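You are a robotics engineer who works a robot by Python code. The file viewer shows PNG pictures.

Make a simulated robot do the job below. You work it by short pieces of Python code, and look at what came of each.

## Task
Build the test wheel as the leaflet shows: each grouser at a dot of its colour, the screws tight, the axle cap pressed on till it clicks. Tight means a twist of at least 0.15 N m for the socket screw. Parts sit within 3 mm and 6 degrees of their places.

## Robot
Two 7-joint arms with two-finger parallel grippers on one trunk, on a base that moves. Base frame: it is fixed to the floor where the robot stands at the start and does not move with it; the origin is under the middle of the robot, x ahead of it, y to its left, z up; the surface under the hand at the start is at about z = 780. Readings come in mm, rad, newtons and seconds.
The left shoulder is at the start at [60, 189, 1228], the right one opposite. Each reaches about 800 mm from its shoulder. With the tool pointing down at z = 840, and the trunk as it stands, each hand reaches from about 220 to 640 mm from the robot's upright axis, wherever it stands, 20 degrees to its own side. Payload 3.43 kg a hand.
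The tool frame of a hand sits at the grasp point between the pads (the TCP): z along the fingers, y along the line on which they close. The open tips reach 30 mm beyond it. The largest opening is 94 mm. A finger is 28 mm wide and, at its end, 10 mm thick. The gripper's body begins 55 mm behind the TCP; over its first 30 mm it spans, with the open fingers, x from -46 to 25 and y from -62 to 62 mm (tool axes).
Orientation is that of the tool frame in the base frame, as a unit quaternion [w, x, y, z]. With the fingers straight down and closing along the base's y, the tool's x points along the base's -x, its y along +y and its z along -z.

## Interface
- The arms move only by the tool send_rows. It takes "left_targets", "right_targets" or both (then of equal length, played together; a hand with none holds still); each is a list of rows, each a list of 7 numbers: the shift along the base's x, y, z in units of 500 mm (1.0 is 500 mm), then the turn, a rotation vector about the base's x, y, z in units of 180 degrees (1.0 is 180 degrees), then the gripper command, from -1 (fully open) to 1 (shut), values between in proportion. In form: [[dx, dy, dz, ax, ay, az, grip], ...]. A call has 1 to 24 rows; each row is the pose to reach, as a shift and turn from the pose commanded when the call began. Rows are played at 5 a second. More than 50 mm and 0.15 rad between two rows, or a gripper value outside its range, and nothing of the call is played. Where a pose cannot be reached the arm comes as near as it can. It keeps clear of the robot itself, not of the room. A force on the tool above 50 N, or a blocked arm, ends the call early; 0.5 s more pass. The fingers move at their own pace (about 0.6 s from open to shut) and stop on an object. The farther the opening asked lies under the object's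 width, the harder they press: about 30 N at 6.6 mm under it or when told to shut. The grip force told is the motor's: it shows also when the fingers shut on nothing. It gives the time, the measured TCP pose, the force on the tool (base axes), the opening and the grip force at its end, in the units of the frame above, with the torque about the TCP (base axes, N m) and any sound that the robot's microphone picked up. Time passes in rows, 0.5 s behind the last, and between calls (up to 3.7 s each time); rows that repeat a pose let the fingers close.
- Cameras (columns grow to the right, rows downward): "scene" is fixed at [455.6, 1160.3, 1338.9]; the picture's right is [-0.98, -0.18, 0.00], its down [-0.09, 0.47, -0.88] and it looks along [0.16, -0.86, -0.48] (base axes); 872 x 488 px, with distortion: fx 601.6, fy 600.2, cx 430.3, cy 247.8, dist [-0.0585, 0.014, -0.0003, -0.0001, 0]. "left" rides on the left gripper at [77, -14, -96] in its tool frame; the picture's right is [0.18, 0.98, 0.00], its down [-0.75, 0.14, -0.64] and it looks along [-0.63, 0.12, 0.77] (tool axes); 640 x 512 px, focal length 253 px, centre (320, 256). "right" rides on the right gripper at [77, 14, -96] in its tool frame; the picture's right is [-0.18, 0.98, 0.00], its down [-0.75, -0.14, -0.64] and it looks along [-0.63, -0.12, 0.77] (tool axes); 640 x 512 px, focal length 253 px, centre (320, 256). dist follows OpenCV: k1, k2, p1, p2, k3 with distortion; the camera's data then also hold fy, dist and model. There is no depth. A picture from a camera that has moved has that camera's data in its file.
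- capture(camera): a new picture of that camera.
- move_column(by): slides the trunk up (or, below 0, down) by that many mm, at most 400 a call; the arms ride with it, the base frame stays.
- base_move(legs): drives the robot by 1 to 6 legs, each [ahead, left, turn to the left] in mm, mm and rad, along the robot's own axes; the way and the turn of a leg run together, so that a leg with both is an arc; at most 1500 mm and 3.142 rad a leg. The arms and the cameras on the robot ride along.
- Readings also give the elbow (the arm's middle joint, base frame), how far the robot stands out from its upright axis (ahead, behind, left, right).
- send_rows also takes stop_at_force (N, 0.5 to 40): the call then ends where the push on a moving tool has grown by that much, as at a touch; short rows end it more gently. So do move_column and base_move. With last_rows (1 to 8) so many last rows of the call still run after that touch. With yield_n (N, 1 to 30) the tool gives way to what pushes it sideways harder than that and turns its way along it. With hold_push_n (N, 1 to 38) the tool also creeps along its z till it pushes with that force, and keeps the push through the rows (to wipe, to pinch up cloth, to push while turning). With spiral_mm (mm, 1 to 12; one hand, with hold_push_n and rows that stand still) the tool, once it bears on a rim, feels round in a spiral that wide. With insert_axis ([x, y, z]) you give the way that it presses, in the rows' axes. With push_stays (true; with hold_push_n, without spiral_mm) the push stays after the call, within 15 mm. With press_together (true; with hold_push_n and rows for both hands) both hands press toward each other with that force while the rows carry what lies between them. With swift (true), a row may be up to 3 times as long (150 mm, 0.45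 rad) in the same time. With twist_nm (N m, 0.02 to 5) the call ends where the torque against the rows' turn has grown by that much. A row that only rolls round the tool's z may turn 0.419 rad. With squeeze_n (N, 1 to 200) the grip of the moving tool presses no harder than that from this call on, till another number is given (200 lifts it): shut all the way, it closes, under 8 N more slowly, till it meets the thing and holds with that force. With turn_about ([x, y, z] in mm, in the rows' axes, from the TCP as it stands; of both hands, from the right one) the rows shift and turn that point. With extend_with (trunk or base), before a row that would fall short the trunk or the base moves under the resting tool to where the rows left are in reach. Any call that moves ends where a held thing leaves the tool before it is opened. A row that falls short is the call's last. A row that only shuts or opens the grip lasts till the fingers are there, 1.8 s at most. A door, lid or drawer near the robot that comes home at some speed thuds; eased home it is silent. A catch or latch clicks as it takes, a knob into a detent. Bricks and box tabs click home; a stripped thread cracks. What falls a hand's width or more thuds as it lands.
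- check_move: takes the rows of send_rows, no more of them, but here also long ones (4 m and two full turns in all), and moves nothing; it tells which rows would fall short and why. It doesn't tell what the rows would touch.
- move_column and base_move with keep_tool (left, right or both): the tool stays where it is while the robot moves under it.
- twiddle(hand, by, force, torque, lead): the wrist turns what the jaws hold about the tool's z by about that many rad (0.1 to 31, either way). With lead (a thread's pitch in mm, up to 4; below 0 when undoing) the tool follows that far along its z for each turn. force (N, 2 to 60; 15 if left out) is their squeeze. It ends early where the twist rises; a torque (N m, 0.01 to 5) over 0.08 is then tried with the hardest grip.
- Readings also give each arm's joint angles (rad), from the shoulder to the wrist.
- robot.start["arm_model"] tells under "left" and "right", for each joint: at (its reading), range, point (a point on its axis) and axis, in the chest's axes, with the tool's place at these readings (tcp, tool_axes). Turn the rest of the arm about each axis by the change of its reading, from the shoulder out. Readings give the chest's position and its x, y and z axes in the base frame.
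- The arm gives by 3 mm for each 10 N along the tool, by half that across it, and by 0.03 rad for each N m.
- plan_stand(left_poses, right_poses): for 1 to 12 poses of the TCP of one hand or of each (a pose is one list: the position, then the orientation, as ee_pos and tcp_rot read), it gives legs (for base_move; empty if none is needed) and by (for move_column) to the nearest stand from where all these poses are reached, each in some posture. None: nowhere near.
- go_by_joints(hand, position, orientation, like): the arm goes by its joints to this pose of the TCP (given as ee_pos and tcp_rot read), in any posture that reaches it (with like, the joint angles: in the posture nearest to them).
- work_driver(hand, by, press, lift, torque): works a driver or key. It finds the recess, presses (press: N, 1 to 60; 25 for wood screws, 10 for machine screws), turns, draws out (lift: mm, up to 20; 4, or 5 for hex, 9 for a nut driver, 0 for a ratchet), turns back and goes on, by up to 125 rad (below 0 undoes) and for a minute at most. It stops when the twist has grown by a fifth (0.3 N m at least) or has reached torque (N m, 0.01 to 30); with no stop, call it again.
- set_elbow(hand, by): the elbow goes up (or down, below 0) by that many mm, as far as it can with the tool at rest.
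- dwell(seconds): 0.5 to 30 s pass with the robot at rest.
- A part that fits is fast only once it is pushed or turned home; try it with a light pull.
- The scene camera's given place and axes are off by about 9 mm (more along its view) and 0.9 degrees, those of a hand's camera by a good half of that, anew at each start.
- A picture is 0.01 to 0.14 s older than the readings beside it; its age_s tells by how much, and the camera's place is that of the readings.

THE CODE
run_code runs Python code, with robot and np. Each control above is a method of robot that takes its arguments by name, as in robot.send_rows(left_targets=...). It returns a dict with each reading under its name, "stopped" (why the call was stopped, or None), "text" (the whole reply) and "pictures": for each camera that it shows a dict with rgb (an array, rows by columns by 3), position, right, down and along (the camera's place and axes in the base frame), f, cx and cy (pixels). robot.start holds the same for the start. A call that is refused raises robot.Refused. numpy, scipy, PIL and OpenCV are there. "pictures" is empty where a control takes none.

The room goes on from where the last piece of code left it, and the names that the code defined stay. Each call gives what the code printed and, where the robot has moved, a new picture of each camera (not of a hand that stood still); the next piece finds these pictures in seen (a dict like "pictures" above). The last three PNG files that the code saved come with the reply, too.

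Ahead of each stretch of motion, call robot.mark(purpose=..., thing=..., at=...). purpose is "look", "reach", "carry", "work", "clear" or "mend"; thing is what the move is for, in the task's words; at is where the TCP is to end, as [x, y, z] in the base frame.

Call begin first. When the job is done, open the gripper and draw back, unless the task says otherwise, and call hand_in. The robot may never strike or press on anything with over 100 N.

Request:
begin()

```text
The code runs in /workdir/runs/start0.
time_s: 0.0
left_ee_pos: [433.1, 324.3, 1086.2]
left_tcp_rot: [-0.001, 0.0, 1.0, 0.0]
left_wrist_force: [-0.5, -0.7, 0.1]
left_ft_torque: [0.0, 0.02, -0.01]
left_width: 94.1
left_grasp_force: 0.1
left_joint angles: [0.349, 0.41, 0.283, 1.731, 0.0, 0.717, -0.349]
left_elbow: [239.9, 253.4, 1475.7]
right_ee_pos: [344.9, -63.4, 1111.4]
right_tcp_rot: [-0.001, 0.0, 1.0, 0.001]
right_wrist_force: [0.1, 0.4, -1.0]
right_ft_torque: [0.01, 0.04, 0.0]
right_width: 94.0
right_grasp_force: 0.1
right_joint angles: [-0.414, 0.145, 0.286, 2.077, 0.0, 0.632, 0.414]
right_elbow: [171.6, -140.4, 1514.5]
trunk travel left (down, up): [-800.0, 190.0]
robot x, y, heading: [0.4, 0.8, 0.004]
stands out: [485.0, 230.0, 387.0, 274.0]
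chest position: [1.9, 0.9, 1227.0]
chest axes: [[1.0, 0.0, -0.0013], [0.0, 1.0, -0.0007], [0.0013, 0.0007, 1.0]]
at 0 s; pictures: scene, right, left
```

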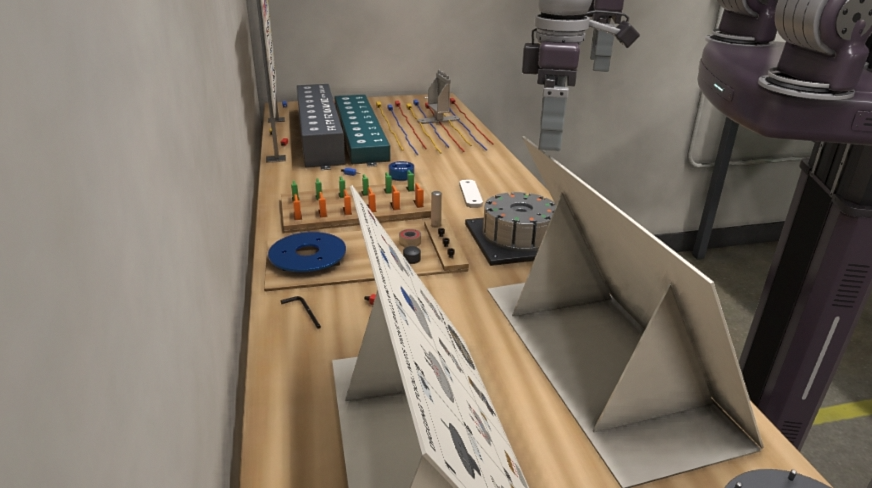

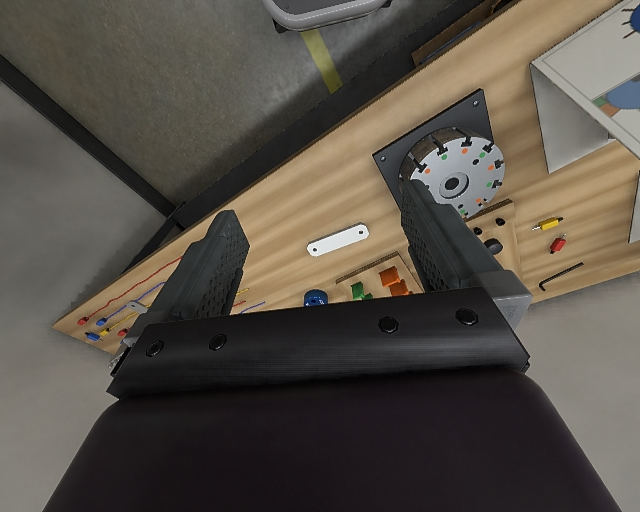

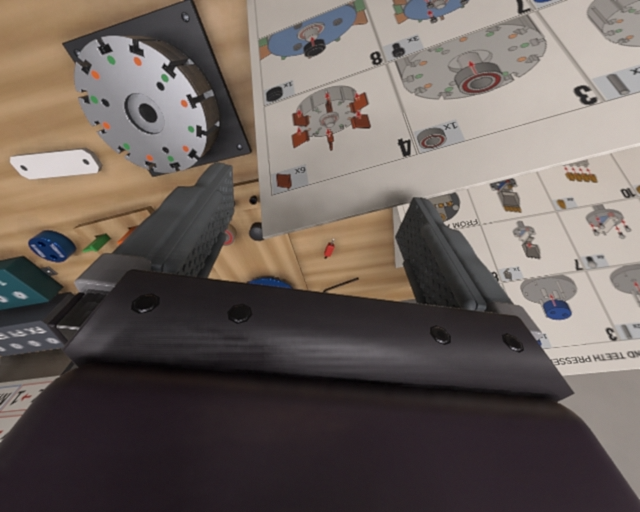

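```python
from PIL import Image
import cv2, os
print(os.getcwd())
st=robot.start
print(st.keys())
for k,p in st['pictures'].items():
    print(k,{kk:(vv if kk!='rgb' else vv.shape) for kk,vv in p.items()})
def save(rgb,name,box=None,s=1,rot=0):
    im=Image.fromarray(rgb)
    if box: im=im.crop(box)
    im=im.resize((int(im.width*s),int(im.height*s)),Image.LANCZOS)
    if rot: im=im.rotate(rot,expand=True)
    im.save(name)
P=st['pictures']
save(P['scene']['rgb'],'a.png',(250,130,570,340),4)
save(P['left']['rgb'],'b.png',None,2.5,180)
save(P['right']['rgb'],'c.png',(280,50,640,330),4)
print(st['arm_model'])
```

```text
/workdir/runs/start0
dict_keys(['stopped', 'text', 'time_s', 'left_ee_pos', 'left_tcp_rot', 'left_wrist_force', 'left_ft_torque', 'left_width', 'left_grasp_force', 'left_joint angles', 'left_elbow', 'right_ee_pos', 'right_tcp_rot', 'right_wrist_force', 'right_ft_torque', 'right_width', 'right_grasp_force', 'right_joint angles', 'right_elbow', 'trunk travel left (down, up)', 'robot x, y, heading', 'stands out', 'chest position', 'chest axes', 'pictures', 'arm_model'])
scene {'position': array([ 455.6, 1160.3, 1338.9]), 'right': array([-0.9833, -0.1822,  0.    ]), 'down': array([-0.0878,  0.4736, -0.8764]), 'along': array([ 0.1597, -0.8617, -0.4816]), 'f': 601.6, 'cx': 430.3, 'cy': 247.8, 'fy': 600.2, 'dist': array([-0.0585,  0.014 , -0.0003, -0.0001,  0.    ]), 'model': 'radial', 'age_s': 0.035, 'rgb': (488, 872, 3)}
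right {'position': array([ 268.2,  -50.7, 1208.2]), 'right': array([ 0.1844,  0.9829, -0.0015]), 'down': array([ 0.754 , -0.1405,  0.6417]), 'along': array([ 0.6305, -0.1195, -0.767 ]), 'f': 253.3, 'cx': 320.0, 'cy': 256.0, 'age_s': 0.017, 'rgb': (512, 640, 3)}
left {'position': array([ 355.7,  309.4, 1181.8]), 'right': array([-1.857e-01,  9.826e-01, -5.000e-04]), 'down': array([0.7543, 0.1428, 0.6408]), 'along': array([ 0.6298,  0.1186, -0.7677]), 'f': 253.3, 'cx': 320.0, 'cy': 256.0, 'age_s': 0.021, 'rgb': (512, 640, 3)}
{'left': {'at': [0.34837, 0.40945, 0.28239, 1.73206, 0.00017, 0.71733, -0.34854], 'range': [[-2.25147, 2.25147], [-0.31416, 2.70526], [-0.45379, 1.65806], [0.03491, 2.56563], [-2.86234, 2.86234], [-2.00713, 0.95993], [-3.00197, 3.00197]], 'point': [[58.5, 188.0, -99.4], [58.4, 188.0, 0.6], [117.6, 209.4, 146.4], [237.7, 253.0, 246.7], [315.8, 281.4, 204.4], [429.7, 322.8, 66.0], [429.8, 322.9, -4.0]], 'axis': [[-0.0013, -0.0007, 1.0], [-0.3413, 0.9399, 0.0002], [-0.3413, 0.9399, 0.0002], [-0.3413, 0.9399, 0.0002], [-0.6192, -0.225, 0.7523], [-0.3415, 0.9399, 0.0001], [-0.0017, -0.0007, 1.0]], 'slides': [False, False, False, False, False, False, False], 'tcp': [430.1, 322.9, -139.0], 'tool_axes': [[-1.0, 0.0001, -0.0017], [0.0001, 1.0, 0.0007], [0.0017, 0.0007, -1.0]]}, 'right': {'at': [-0.41399, 0.14469, 0.28676, 2.07712, -0.00035, 0.63251, 0.41434], 'range': [[-2.25147, 2.25147], [-0.31416, 2.70526], [-0.45379, 1.65806], [0.03491, 2.56563], [-2.86234, 2.86234], [-2.00713, 0.95993], [-3.00197, 3.00197]], 'point': [[58.5, -189.6, -99.7], [58.4, -189.7, 0.3], [79.1, -180.6, 157.5], [168.6, -141.3, 287.3], [241.1, -109.4, 238.2], [340.9, -65.6, 90.0], [341.0, -65.5, 20.0]], 'axis': [[0.0013, 0.0007, -1.0], [-0.4023, 0.9155, 0.0001], [-0.4023, 0.9155, 0.0001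], [-0.4023, 0.9155, 0.0001], [0.5426, 0.2385, -0.8054], [-0.4025, 0.9154, -0.0001], [0.0017, 0.0007, -1.0]], 'slides': [False, False, False, False, False, False, False], 'tcp': [341.2, -65.4, -115.0], 'tool_axes': [[-1.0, 0.0, -0.0017], [0.0, 1.0, 0.0007], [0.0017, 0.0007, -1.0]]}}
at 0 s; pictures: a.png, b.png, c.png
```

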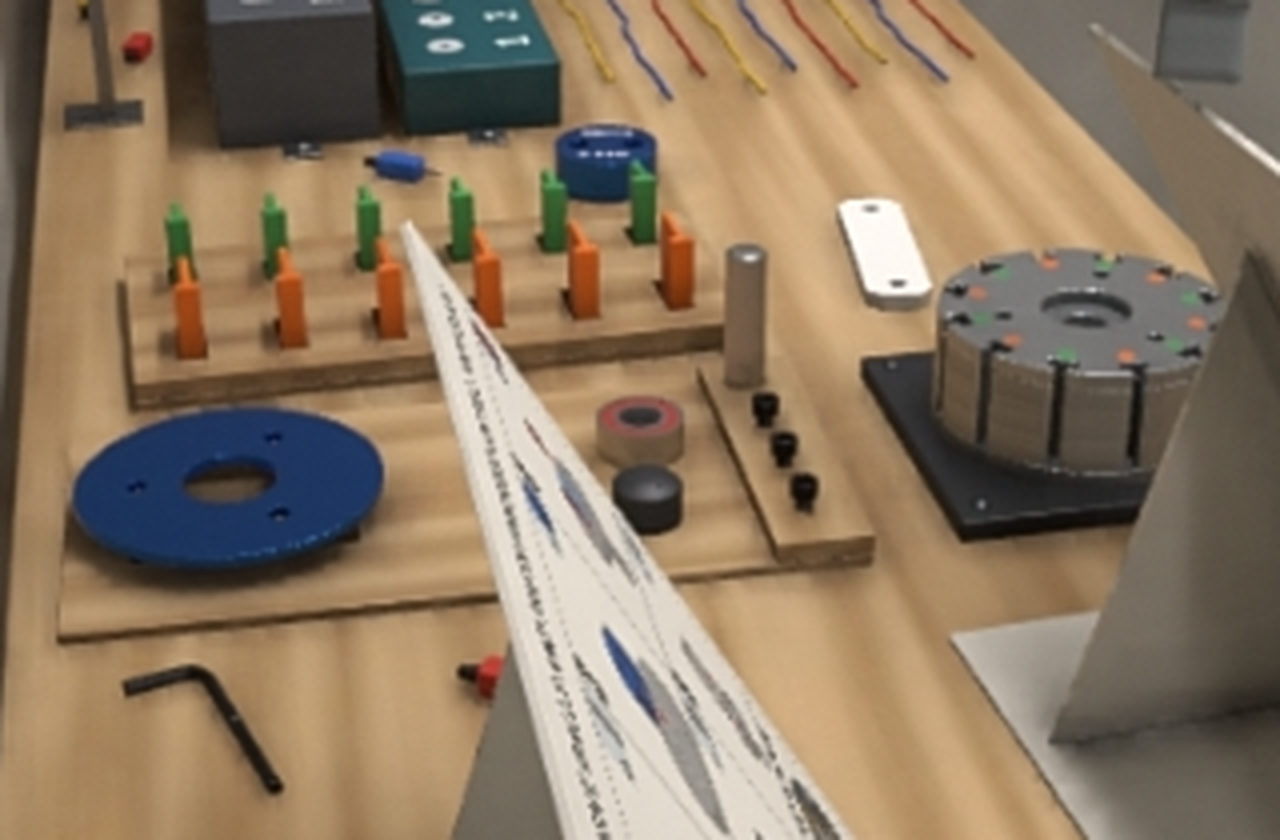

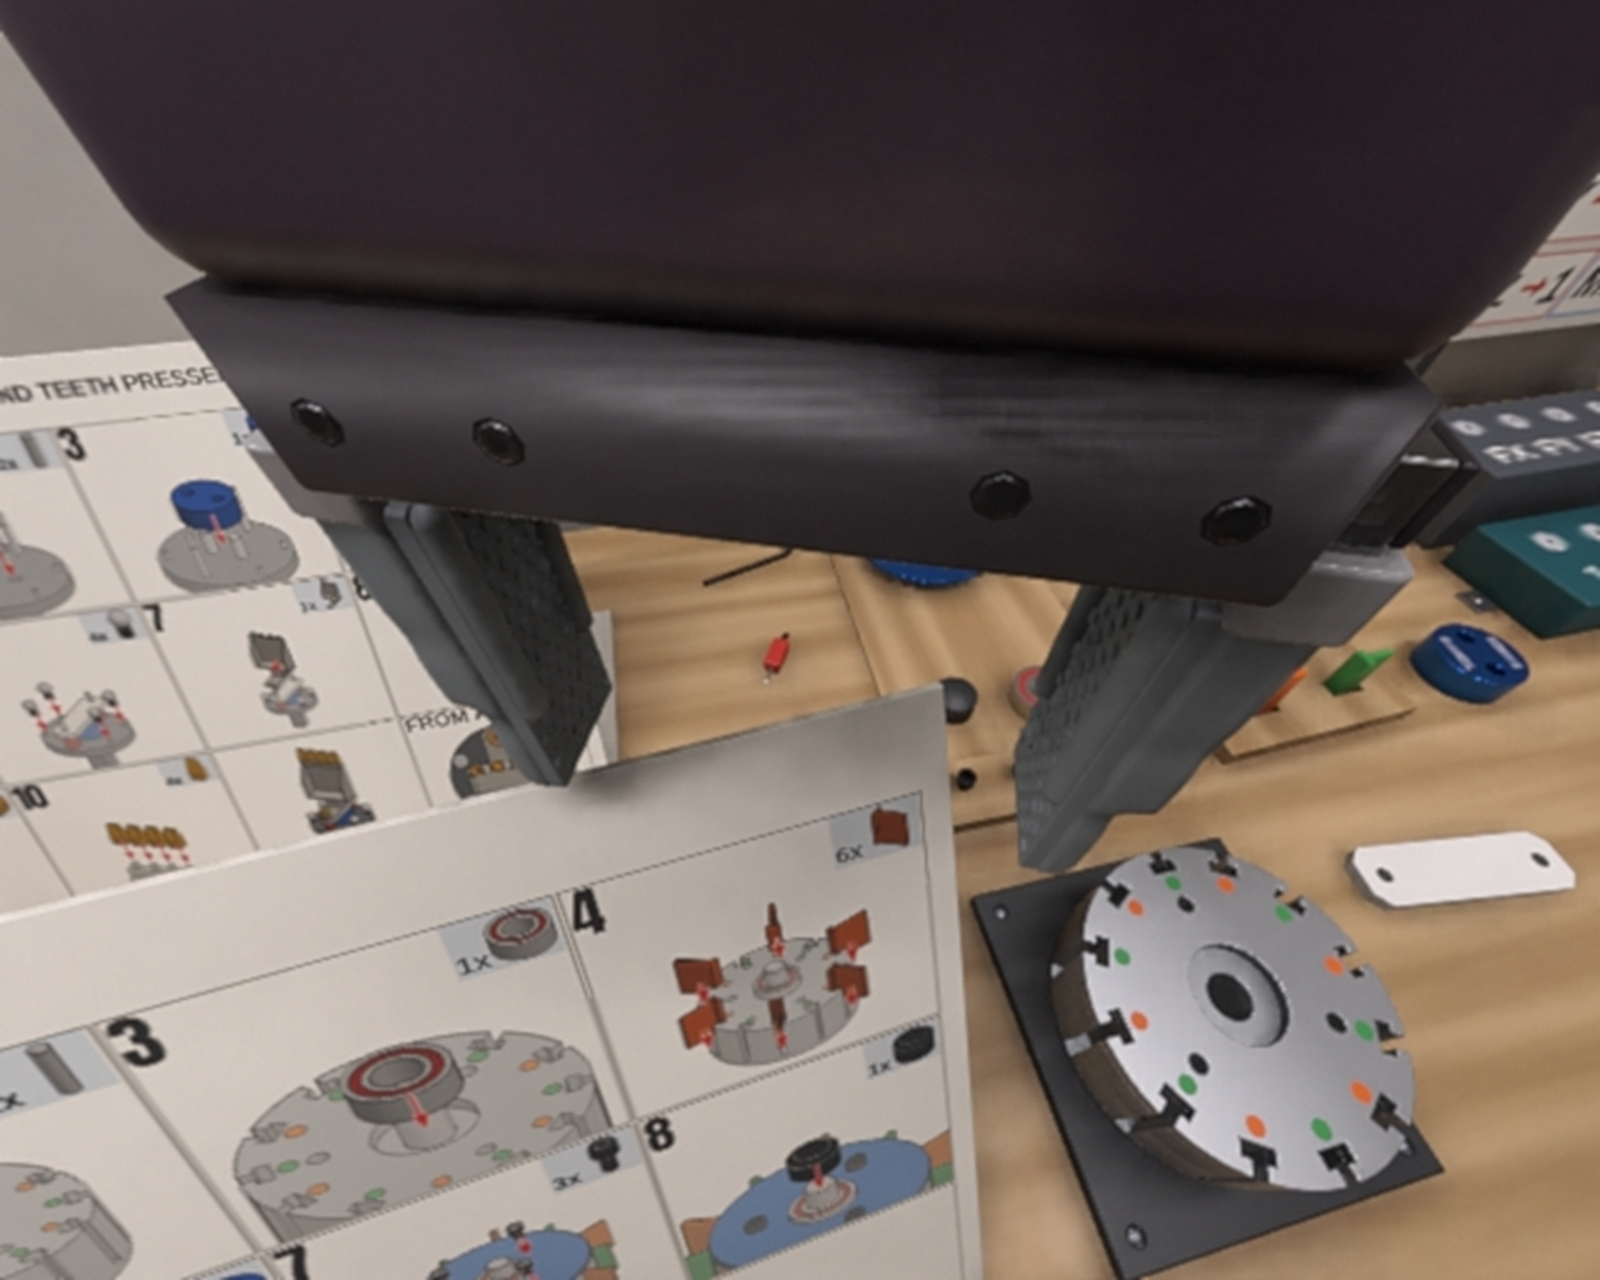

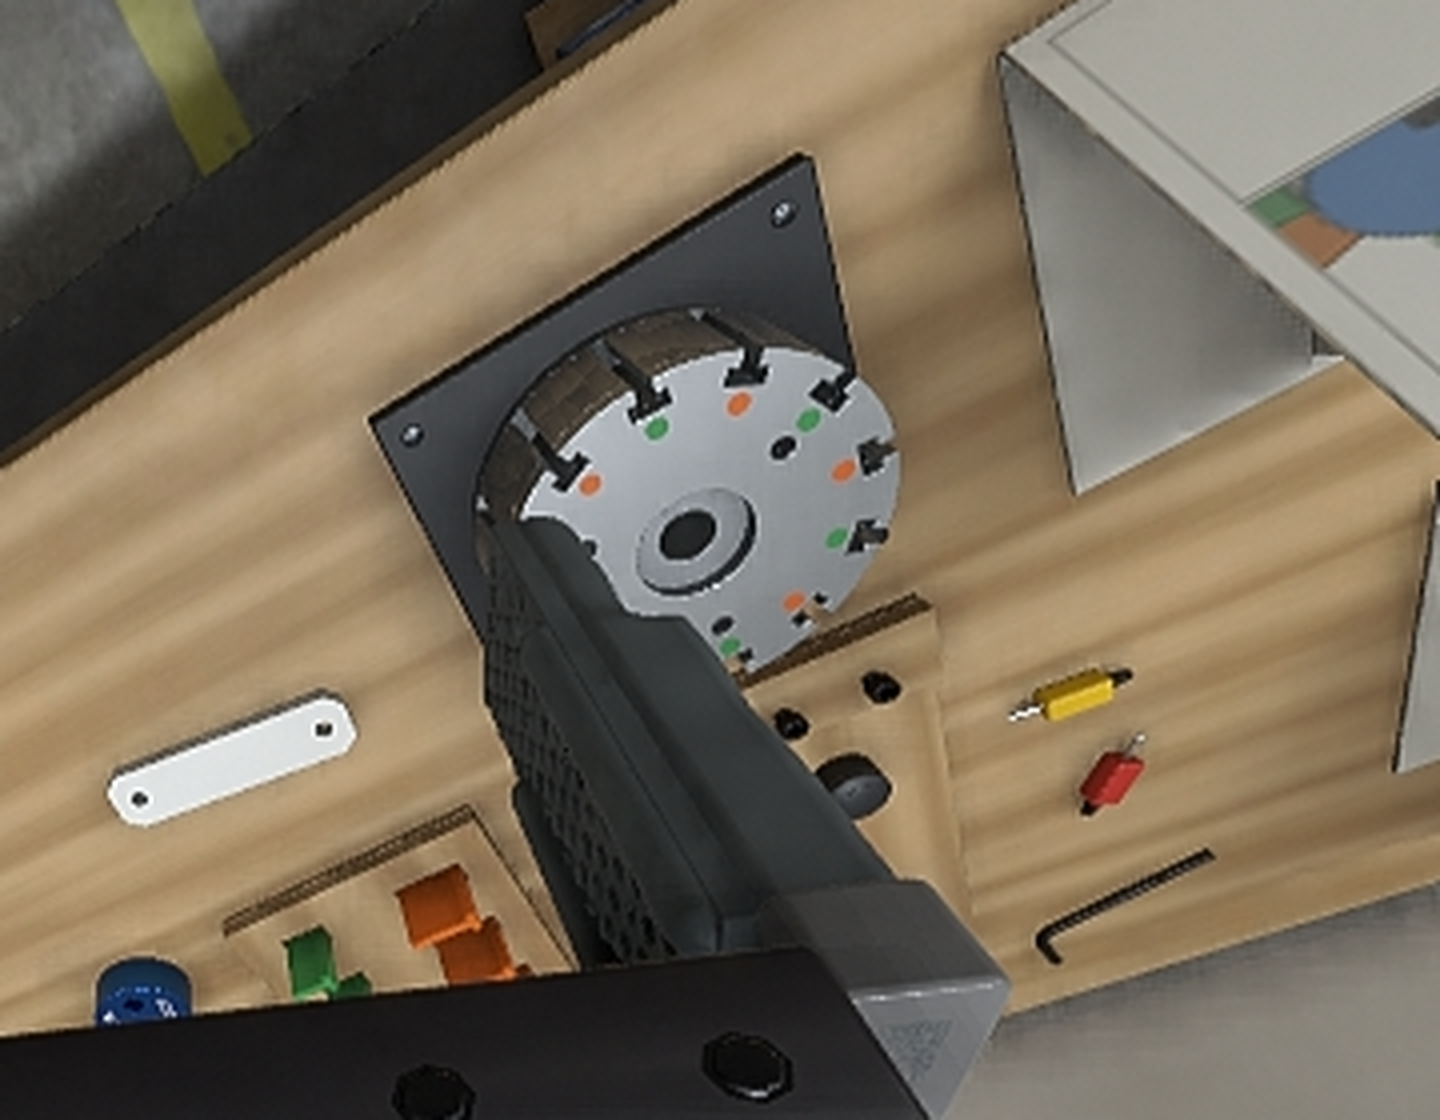

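```python
from scipy.spatial.transform import Rotation as Rot
np.set_printoptions(precision=2,suppress=True,linewidth=160)
def ray(p,u,v):
    if 'dist' in p:
        K=np.array([[p['f'],0,p['cx']],[0,p.get('fy',p['f']),p['cy']],[0,0,1.]])
        x,y=cv2.undistortPoints(np.array([[[u,v]]],float),K,np.array(p['dist'],float))[0,0]
    else:
        x,y=(u-p['cx'])/p['f'],(v-p['cy'])/p['f']
    d=x*np.array(p['right'])+y*np.array(p['down'])+np.array(p['along'])
    return np.array(p['position'],float),d/np.linalg.norm(d)
def onz(p,u,v,z):
    o,d=ray(p,u,v); return o+d*(z-o[2])/d[2]
def proj(p,X):
    X=np.atleast_2d(np.array(X,float))-np.array(p['position'])
    x=X@p['right'];y=X@p['down'];z=X@p['along']
    x=x/z;y=y/z
    if 'dist' in p:
        k1,k2,p1,p2,k3=p['dist'];r2=x*x+y*y;g=1+k1*r2+k2*r2**2+k3*r2**3
        x,y=x*g+2*p1*x*y+p2*(r2+2*x*x),y*g+p1*(r2+2*y*y)+2*p2*x*y
    return np.stack([x*p['f']+p['cx'],y*p.get('fy',p['f'])+p['cy']],-1)
def tri(*obs):
    A=np.zeros((3,3));b=np.zeros(3);R=[]
    for p,u,v in obs:
        o,d=ray(p,u,v);M=np.eye(3)-np.outer(d,d);A+=M;b+=M@o;R.append((o,M))
    X=np.linalg.solve(A,b)
    return X,[float(np.linalg.norm(M@(X-o))) for o,M in R]
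S,L0,R0=P['scene'],P['left'],P['right']
for n,uv in dict(st1=(488,288),st2=(621,487),st3=(762,447),tray1=(265,290),tray2=(468,270),rack=(283,232),key=(318,327),plate=(491,264),plate2=(466,224),tabfar=(240,487),tabnear=(830,487),st2a=(332,360)).items():
    print(n,onz(S,*uv,780))
print('hub',tri((S,521.5,207),(L0,145,113),(R0,454,185)))
print('leaf corner',tri((S,523,137),(L0,263,238)))
print('platecorner',tri((S,491,262),(L0,250,152)))
print('platecorner',tri((R0,482,89),(L0,191,0)))
print('cap',tri((S,412,251),(L0,257,232),(R0,493,247)))
print('green',tri((S,410,172),(L0,84,252),(R0,361,283)))
print('white',tri((S,474,200.5),(L0,86,162),(R0,361,232)))
print('white',tri((S,468,182),(L0,24,168),(R0,315,250)))
for n,uv,z in [('cover',(307,250),800),('bearing',(410,233),798),('axle',(436,194),850),('s1',(441,230),800),('s3',(451,251),800),('or1',(419,190),825),('or6',(297,202),825),('g1',(411,174),825),('g6',(294,184),825)]:
    print(n,onz(S,*uv,z))
```

```text
st1 [517.06 283.77 780.  ]
st2 [327.09 673.29 780.  ]
st3 [150.76 584.1  780.  ]
tray1 [892.54 360.36 780.  ]
tray2 [558.69 230.01 780.  ]
rack [947.62 149.16 780.  ]
key [766.27 444.96 780.  ]
plate [519.81 200.95 780.  ]
plate2 [586.7   45.47 780.  ]
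tabfar [749.6  751.52 780.  ]
tabnear [ 89.79 635.2  780.  ]
st2a [719.   517.57 780.  ]
hub (array([463.5 , 115.96, 853.21]), [12.717015369054543, 11.607123121898722, 2.0998329387453656])
leaf corner (array([ 469.57,  288.25, 1047.62]), [9.631545690198102, 9.631545690198157])
platecorner (array([507.63, 227.25, 794.23]), [11.666665765061524, 11.666665765061651])
platecorner (array([350.78, 161.99, 789.83]), [5.828391940403608, 5.828391940403581])
cap (array([648.64, 239.22, 801.35]), [16.43432166154638, 13.28116685551677, 4.007596842563955])
green (array([705.57, -42.12, 833.91]), [25.215762832608533, 4.341896222229336, 28.400194818376885])
white (array([568.27, -24.09, 793.4 ]), [14.423772534656777, 10.3983250728063, 4.1283854752879465])
white (array([ 595.49, -123.08,  794.07]), [13.555535766158577, 9.802292029287335, 3.823829626108201])
cover [857.29 246.05 800.  ]
bearing [684.96 140.52 798.  ]
axle [647.58  61.34 850.  ]
s1 [626.89 120.62 800.  ]
s3 [594.57 201.19 800.  ]
or1 [697.1   -9.29 825.  ]
or6 [932.85  97.31 825.  ]
g1 [733.45 -96.62 825.  ]
g6 [975.45   7.34 825.  ]
at 0 s; pictures: none, as the robot has not moved
```

```python
from scipy.spatial.transform import Slerp
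RD=np.diag([-1.,1,-1])
def Rt(yaw,tilt=0,roll=0):
    return Rot.from_euler('z',yaw,degrees=True).as_matrix()@Rot.from_euler('y',-tilt,degrees=True).as_matrix()@Rot.from_euler('x',roll,degrees=True).as_matrix()@RD
def q2R(q): return Rot.from_quat([q[1],q[2],q[3],q[0]]).as_matrix()
def R2q(R):
    q=Rot.from_matrix(R).as_quat(); return [float(q[3]),float(q[0]),float(q[1]),float(q[2])]
last=dict(robot.start)
GR={'left':-1.,'right':-1.}
def pose(h): return np.array(last[h+'_ee_pos'],float),q2R(last[h+'_tcp_rot'])
def gw(w): return float(np.clip(1-2*w/94.,-1,1))
def upd(r):
    for k,v in r.items():
        if k!='pictures': last[k]=v
    return r
def mkrows(h,wps,step=40.,astep=0.12,ease=True,nmin=2,start=None,rnd=12.):
    """wps: list of (pos,R or None,grip or None); smooth path through them"""
    p0,R0_=start if start is not None else pose(h)
    Ps=[p0];Rs=[R0_];Gs=[GR[h]]
    for w in wps:
        Ps.append(np.array(w[0],float));Rs.append(w[1] if len(w)>1 and w[1] is not None else Rs[-1]);Gs.append(w[2] if len(w)>2 and w[2] is not None else Gs[-1])
    Ps=np.array(Ps);RR=Rot.from_matrix(np.array(Rs))
    c=[max(np.linalg.norm(Ps[i+1]-Ps[i])/step,(RR[i+1]*RR[i].inv()).magnitude()/astep,1e-3) for i in range(len(wps))]
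    s=np.concatenate([[0],np.cumsum(c)]);T=s[-1]
    if ease:
        n=max(nmin,int(np.ceil(T+1.5)))
        v=np.minimum(1,np.minimum((np.arange(n)+0.8)/2.0,(n-np.arange(n)-0.4)/2.0))
        while v.sum()<T:
            n+=1;v=np.minimum(1,np.minimum((np.arange(n)+0.8)/2.0,(n-np.arange(n)-0.4)/2.0))
        t=np.cumsum(v)/v.sum()*T
    else:
        n=max(nmin,int(np.ceil(T)));t=np.arange(1,n+1)/n*T
    t=np.minimum(t,T);sl=Slerp(s,RR);rows=[]
    for ti in t:
        p=np.array([np.interp(ti,s,Ps[:,k]) for k in range(3)])
        rv=(sl([ti])[0]*RR[0].inv()).as_rotvec()
        rows.append([*((p-p0)/500).tolist(),*(rv/np.pi).tolist(),float(np.interp(ti,s,Gs))])
    return rows
def brief(r,h):
    p,R=pose(h)
    print(h,'t',r.get('time_s'),'pos',p,'yaw %.2f'%np.degrees(np.arctan2(-R[0,1],R[1,1])),'z',np.round(R[:,2],4).tolist(),'F',r[h+'_wrist_force'],'T',r[h+'_ft_torque'],'w',r[h+'_width'],'gf',r[h+'_grasp_force'],'stopped',r['stopped'])
    ex=[l for l in r['text'].split('\n') if not l.startswith(('time_s','left_','right_','trunk travel','robot x','stands out','chest '))]
    if ex: print('  >>',' | '.join(ex))
def send(h,rows,**kw):
    r=upd(robot.send_rows(**{h+'_targets':rows},**kw));GR[h]=rows[-1][6];brief(r,h);return r
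def go(h,wps,step=40.,astep=0.12,ease=True,nmin=2,hold=0,**kw):
    rows=mkrows(h,wps,step,astep,ease,nmin);rows+=[rows[-1]]*hold
    assert len(rows)<=24,len(rows)
    return send(h,rows,**kw)
def chk(h,wps,**k):
    rows=mkrows(h,wps,**k);print(len(rows),robot.check_move(**{h+'_targets':rows[:24]})['text'])
Rl=Rt(13,18);C=np.array([135,395,1170.]);pl=C-Rl@np.array([77,-14,-96.]);print(pl)
chk('left',[((390,335,1110),Rt(3,4)),(pl,Rl)])
for Z in (780,0):
    for uv in [(770,430),(830,430),(800,470),(872,400),(700,258)]: print(Z,uv,onz(S,*uv,Z))
for uv in [(0,300),(200,200),(400,80),(480,30),(55,325),(178,207),(165,218),(0,60),(330,95),(305,30),(270,20),(390,5)]:
    print(uv,onz(R0,*uv,780),onz(R0,*uv,0))
save(S['rgb'],'a.png',(600,0,872,488),2.5)
save(R0['rgb'],'b.png',None,2,180)
```

```text
[ 232.11  431.79 1102.49]
8 every row is in reach
780 (770, 430) [132.51 552.62 780.  ]
780 (830, 430) [ 55.8  540.38 780.  ]
780 (800, 470) [116.02 614.52 780.  ]
780 (872, 400) [-23.12 472.29 780.  ]
780 (700, 258) [131.77 106.95 780.  ]
0 (770, 430) [-318.4  -295.45    0.  ]
0 (830, 430) [-502.16 -324.77    0.  ]
0 (800, 470) [-357.91 -147.18    0.  ]
0 (872, 400) [-691.22 -487.9     0.  ]
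0 (700, 258) [ -320.18 -1363.11    -0.  ]
(0, 300) [ 614.43 -958.43  780.  ] [ 1245.13 -2611.93     0.  ]
(200, 200) [ 445.7  -311.95  780.  ] [ 769.02 -787.84    0.  ]
(400, 80) [326.37  51.13 780.  ] [432.34 236.63   0.  ]
(480, 30) [291.92 149.5  780.  ] [335.12 514.17   0.  ]
(55, 325) [ 734.35 -910.59  780.  ] [ 1583.48 -2476.95     0.  ]
(178, 207) [ 451.58 -360.12  780.  ] [ 785.61 -923.76    0.  ]
(165, 218) [ 469.08 -398.23  780.  ] [  834.99 -1031.27     0.  ]
(0, 60) [ 205.11 -475.8   780.  ] [   90.18 -1250.15     0.  ]
(330, 95) [325.98 -47.56 780.  ] [431.22 -41.85   0.  ]
(305, 30) [251.21 -67.43 780.  ] [220.25 -97.92   0.  ]
(270, 20) [ 234.18 -108.    780.  ] [ 172.22 -212.39    0.  ]
(390, 5) [248.15  38.2  780.  ] [211.64 200.15   0.  ]
at 0 s; pictures: scene, a.png, b.png
```

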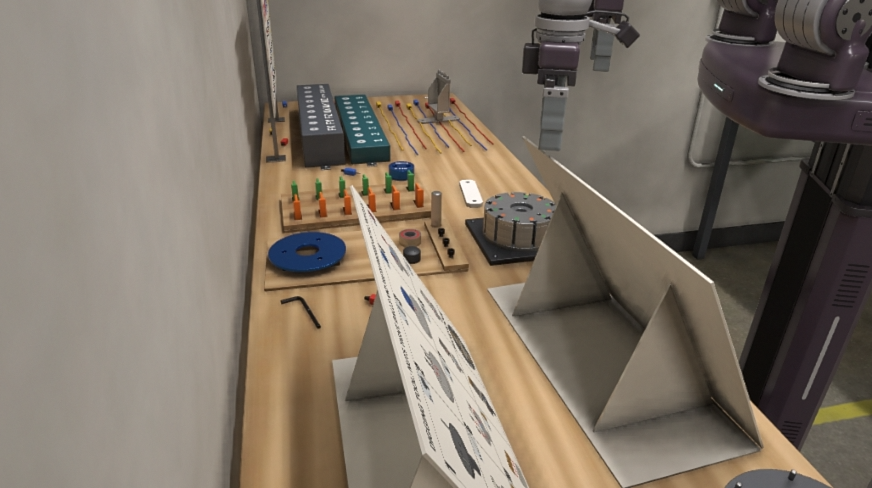

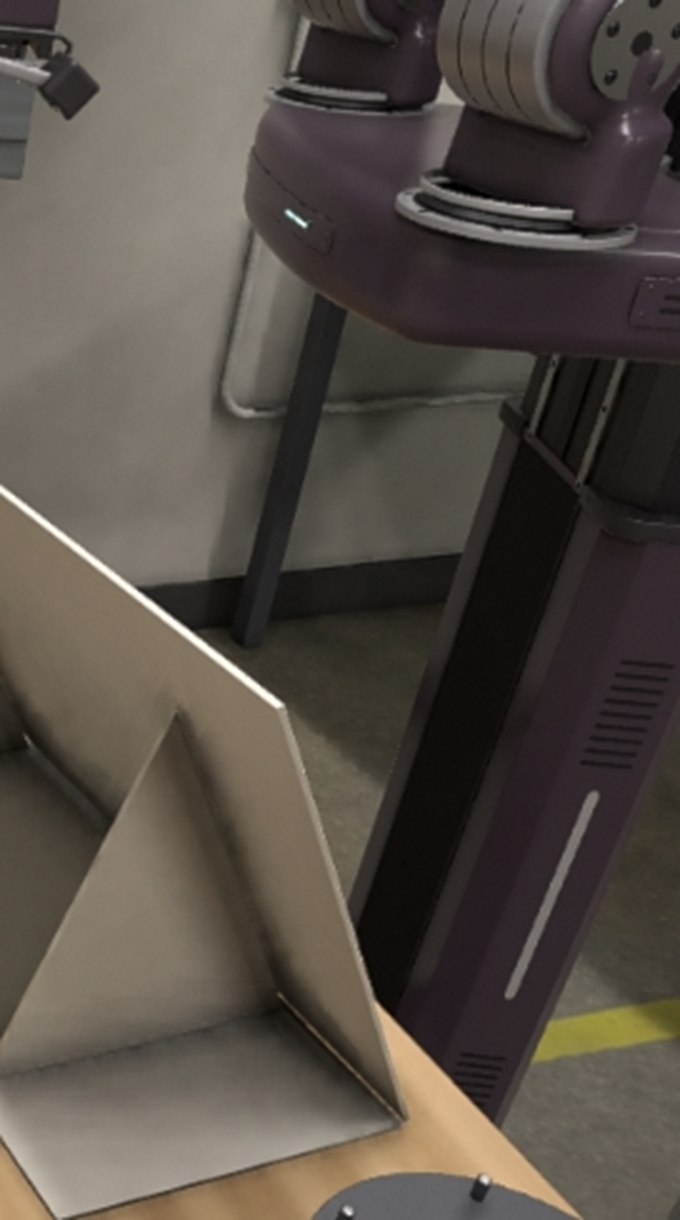

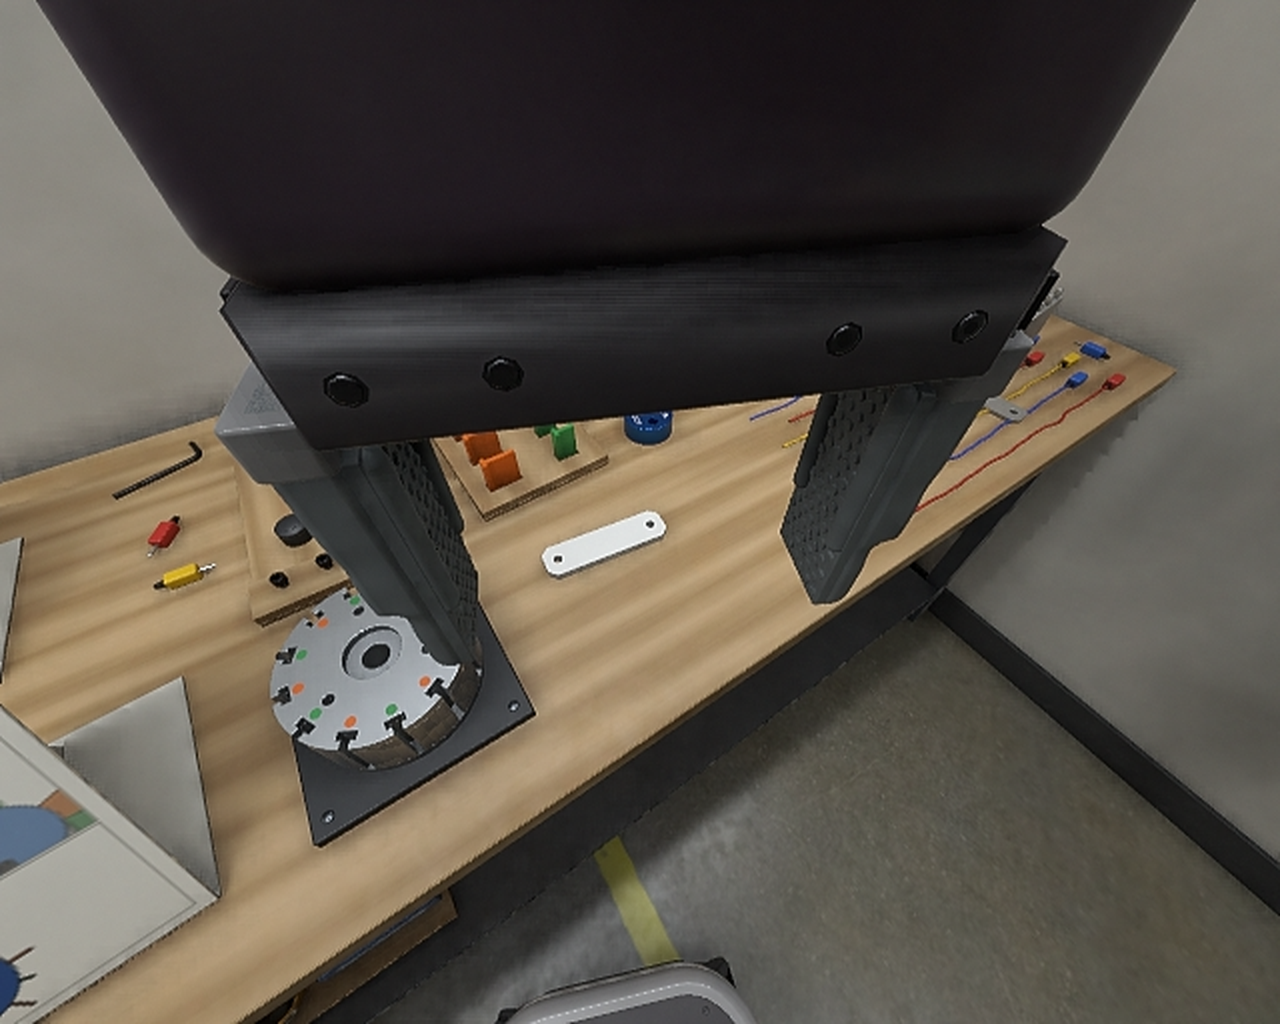

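```python
robot.mark(purpose="look",thing="leaflet",at=pl.tolist())
r=go('left',[((400,330,1110),Rt(2,3)),(pl,Rl)])
L1=robot.capture(camera='left')['pictures']['left']
save(L1['rgb'],'a.png',(0,0,640,400),3,180)
```

```text
left t 2.7 pos [ 229.8  430.8 1102.5] yaw 12.88 z [0.3027, 0.0661, -0.9508] F [-0.6, -0.8, 0.6] T [0.02, 0.0, -0.02] w 94.1 gf 0.1 stopped None
  >> left joints allow a turn about the tool's z of: [1.571, -4.538]
at 3 s; pictures: scene, left, a.png
```

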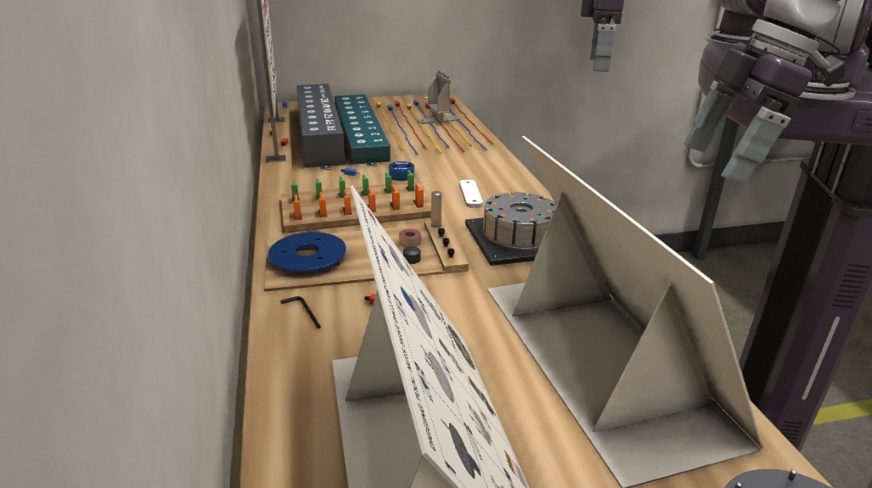

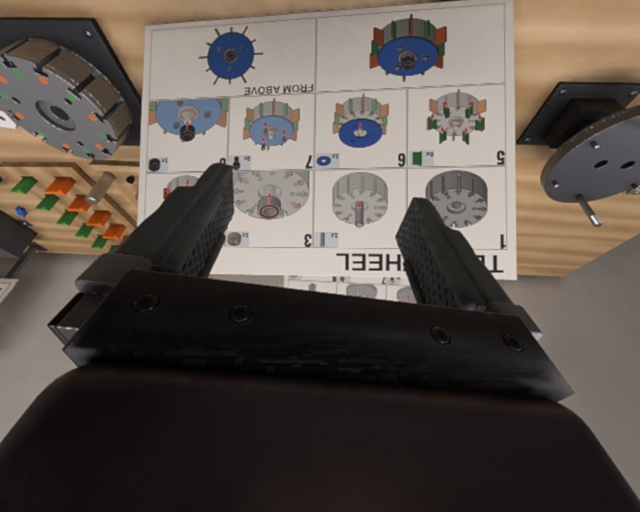

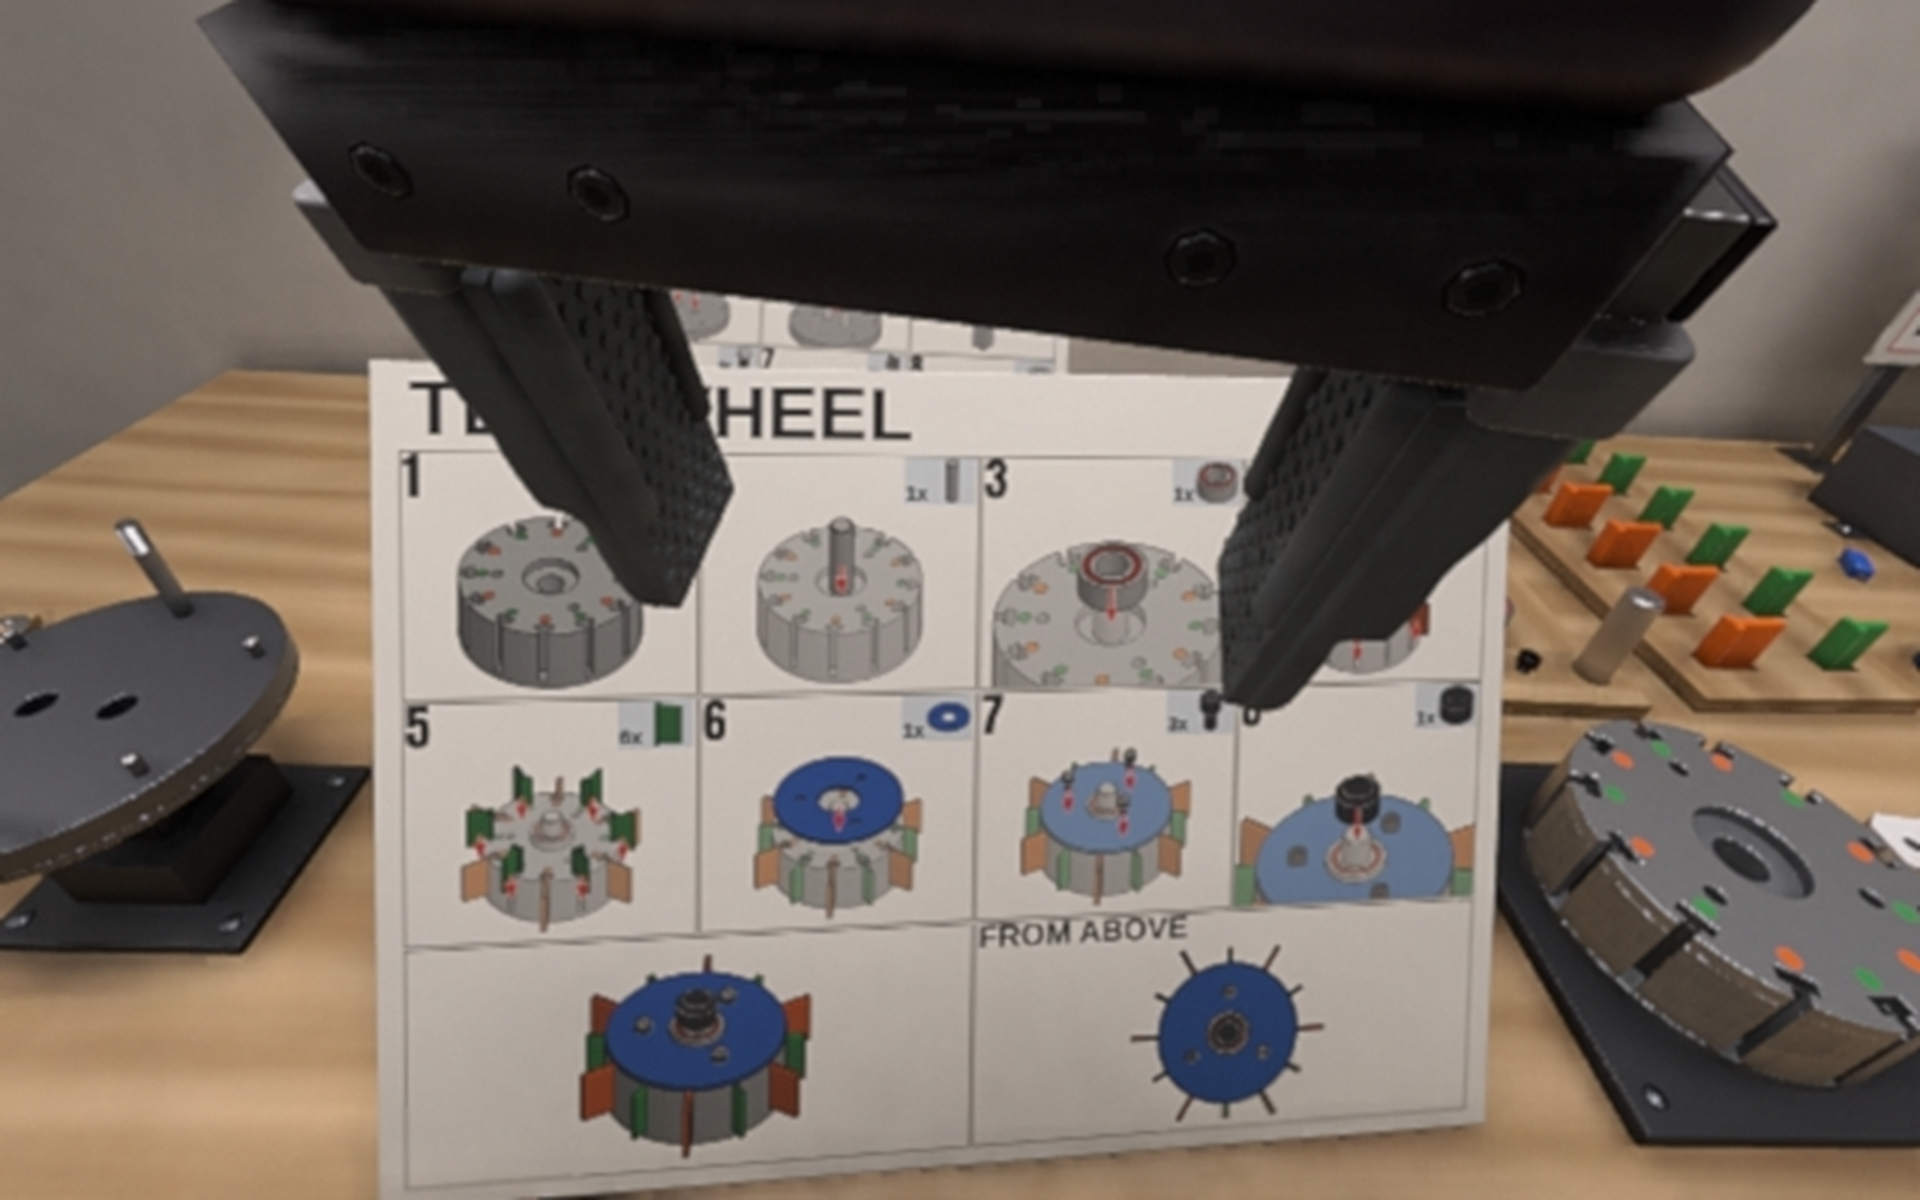

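```python
def cap(c,n=4):
    ps=[robot.capture(camera=c)['pictures'][c] for _ in range(n)]
    p=dict(ps[-1]);p['rgb']=np.clip(np.mean([q['rgb'].astype(float) for q in ps],0)+.5,0,255).astype(np.uint8)
    if c!='scene':
        p['tp'],p['tR']=pose(c);p['hand']=c;p['w']=last[c+'_width']
    return p
from PIL import ImageDraw
def grid(rgb,name,box,s=6,st=10,pts=None,lines=None,gam=1.0):
    im=Image.fromarray(rgb).crop(box);im=im.resize((int(im.width*s),int(im.height*s)),Image.BICUBIC)
    if gam!=1: im=Image.fromarray((255*(np.asarray(im)/255.)**gam).astype(np.uint8))
    d=ImageDraw.Draw(im)
    f=lambda u,v:((u+.5-box[0])*s,(v+.5-box[1])*s)
    if st:
        for u in range((box[0]//st+1)*st,box[2],st):
            x,_=f(u,0);d.line([(x,0),(x,8)],fill=(255,255,0));d.text((x+2,8),str(u),fill=(255,255,0))
        for v in range((box[1]//st+1)*st,box[3],st):
            _,y=f(0,v);d.line([(0,y),(8,y)],fill=(255,255,0));d.text((10,y-5),str(v),fill=(255,255,0))
    if pts is not None:
        for u,v in pts:
            x,y=f(u,v);d.line([(x-4,y),(x+4,y)],fill=(0,255,255));d.line([(x,y-4),(x,y+4)],fill=(0,255,255))
    if lines is not None:
        for l in lines: d.line([f(u,v) for u,v in l],fill=(0,255,255))
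    im.save(name)
S1=cap('scene',8);L1=cap('left',8);R1=cap('right',8)
print(S1['position'],R1['position'],R1['tp'],last['time_s'])
grid(S1['rgb'],'a.png',(255,160,415,300),10)
grid(S1['rgb'],'b.png',(390,160,570,290),9)
grid(L1['rgb'],'c.png',(0,10,180,270),6)
```

```text
[ 455.6 1160.3 1338.9] [ 267.9  -50.5 1208. ] [ 344.6  -63.3 1111.3] 2.7
at 3 s; pictures: a.png, b.png, c.png
```

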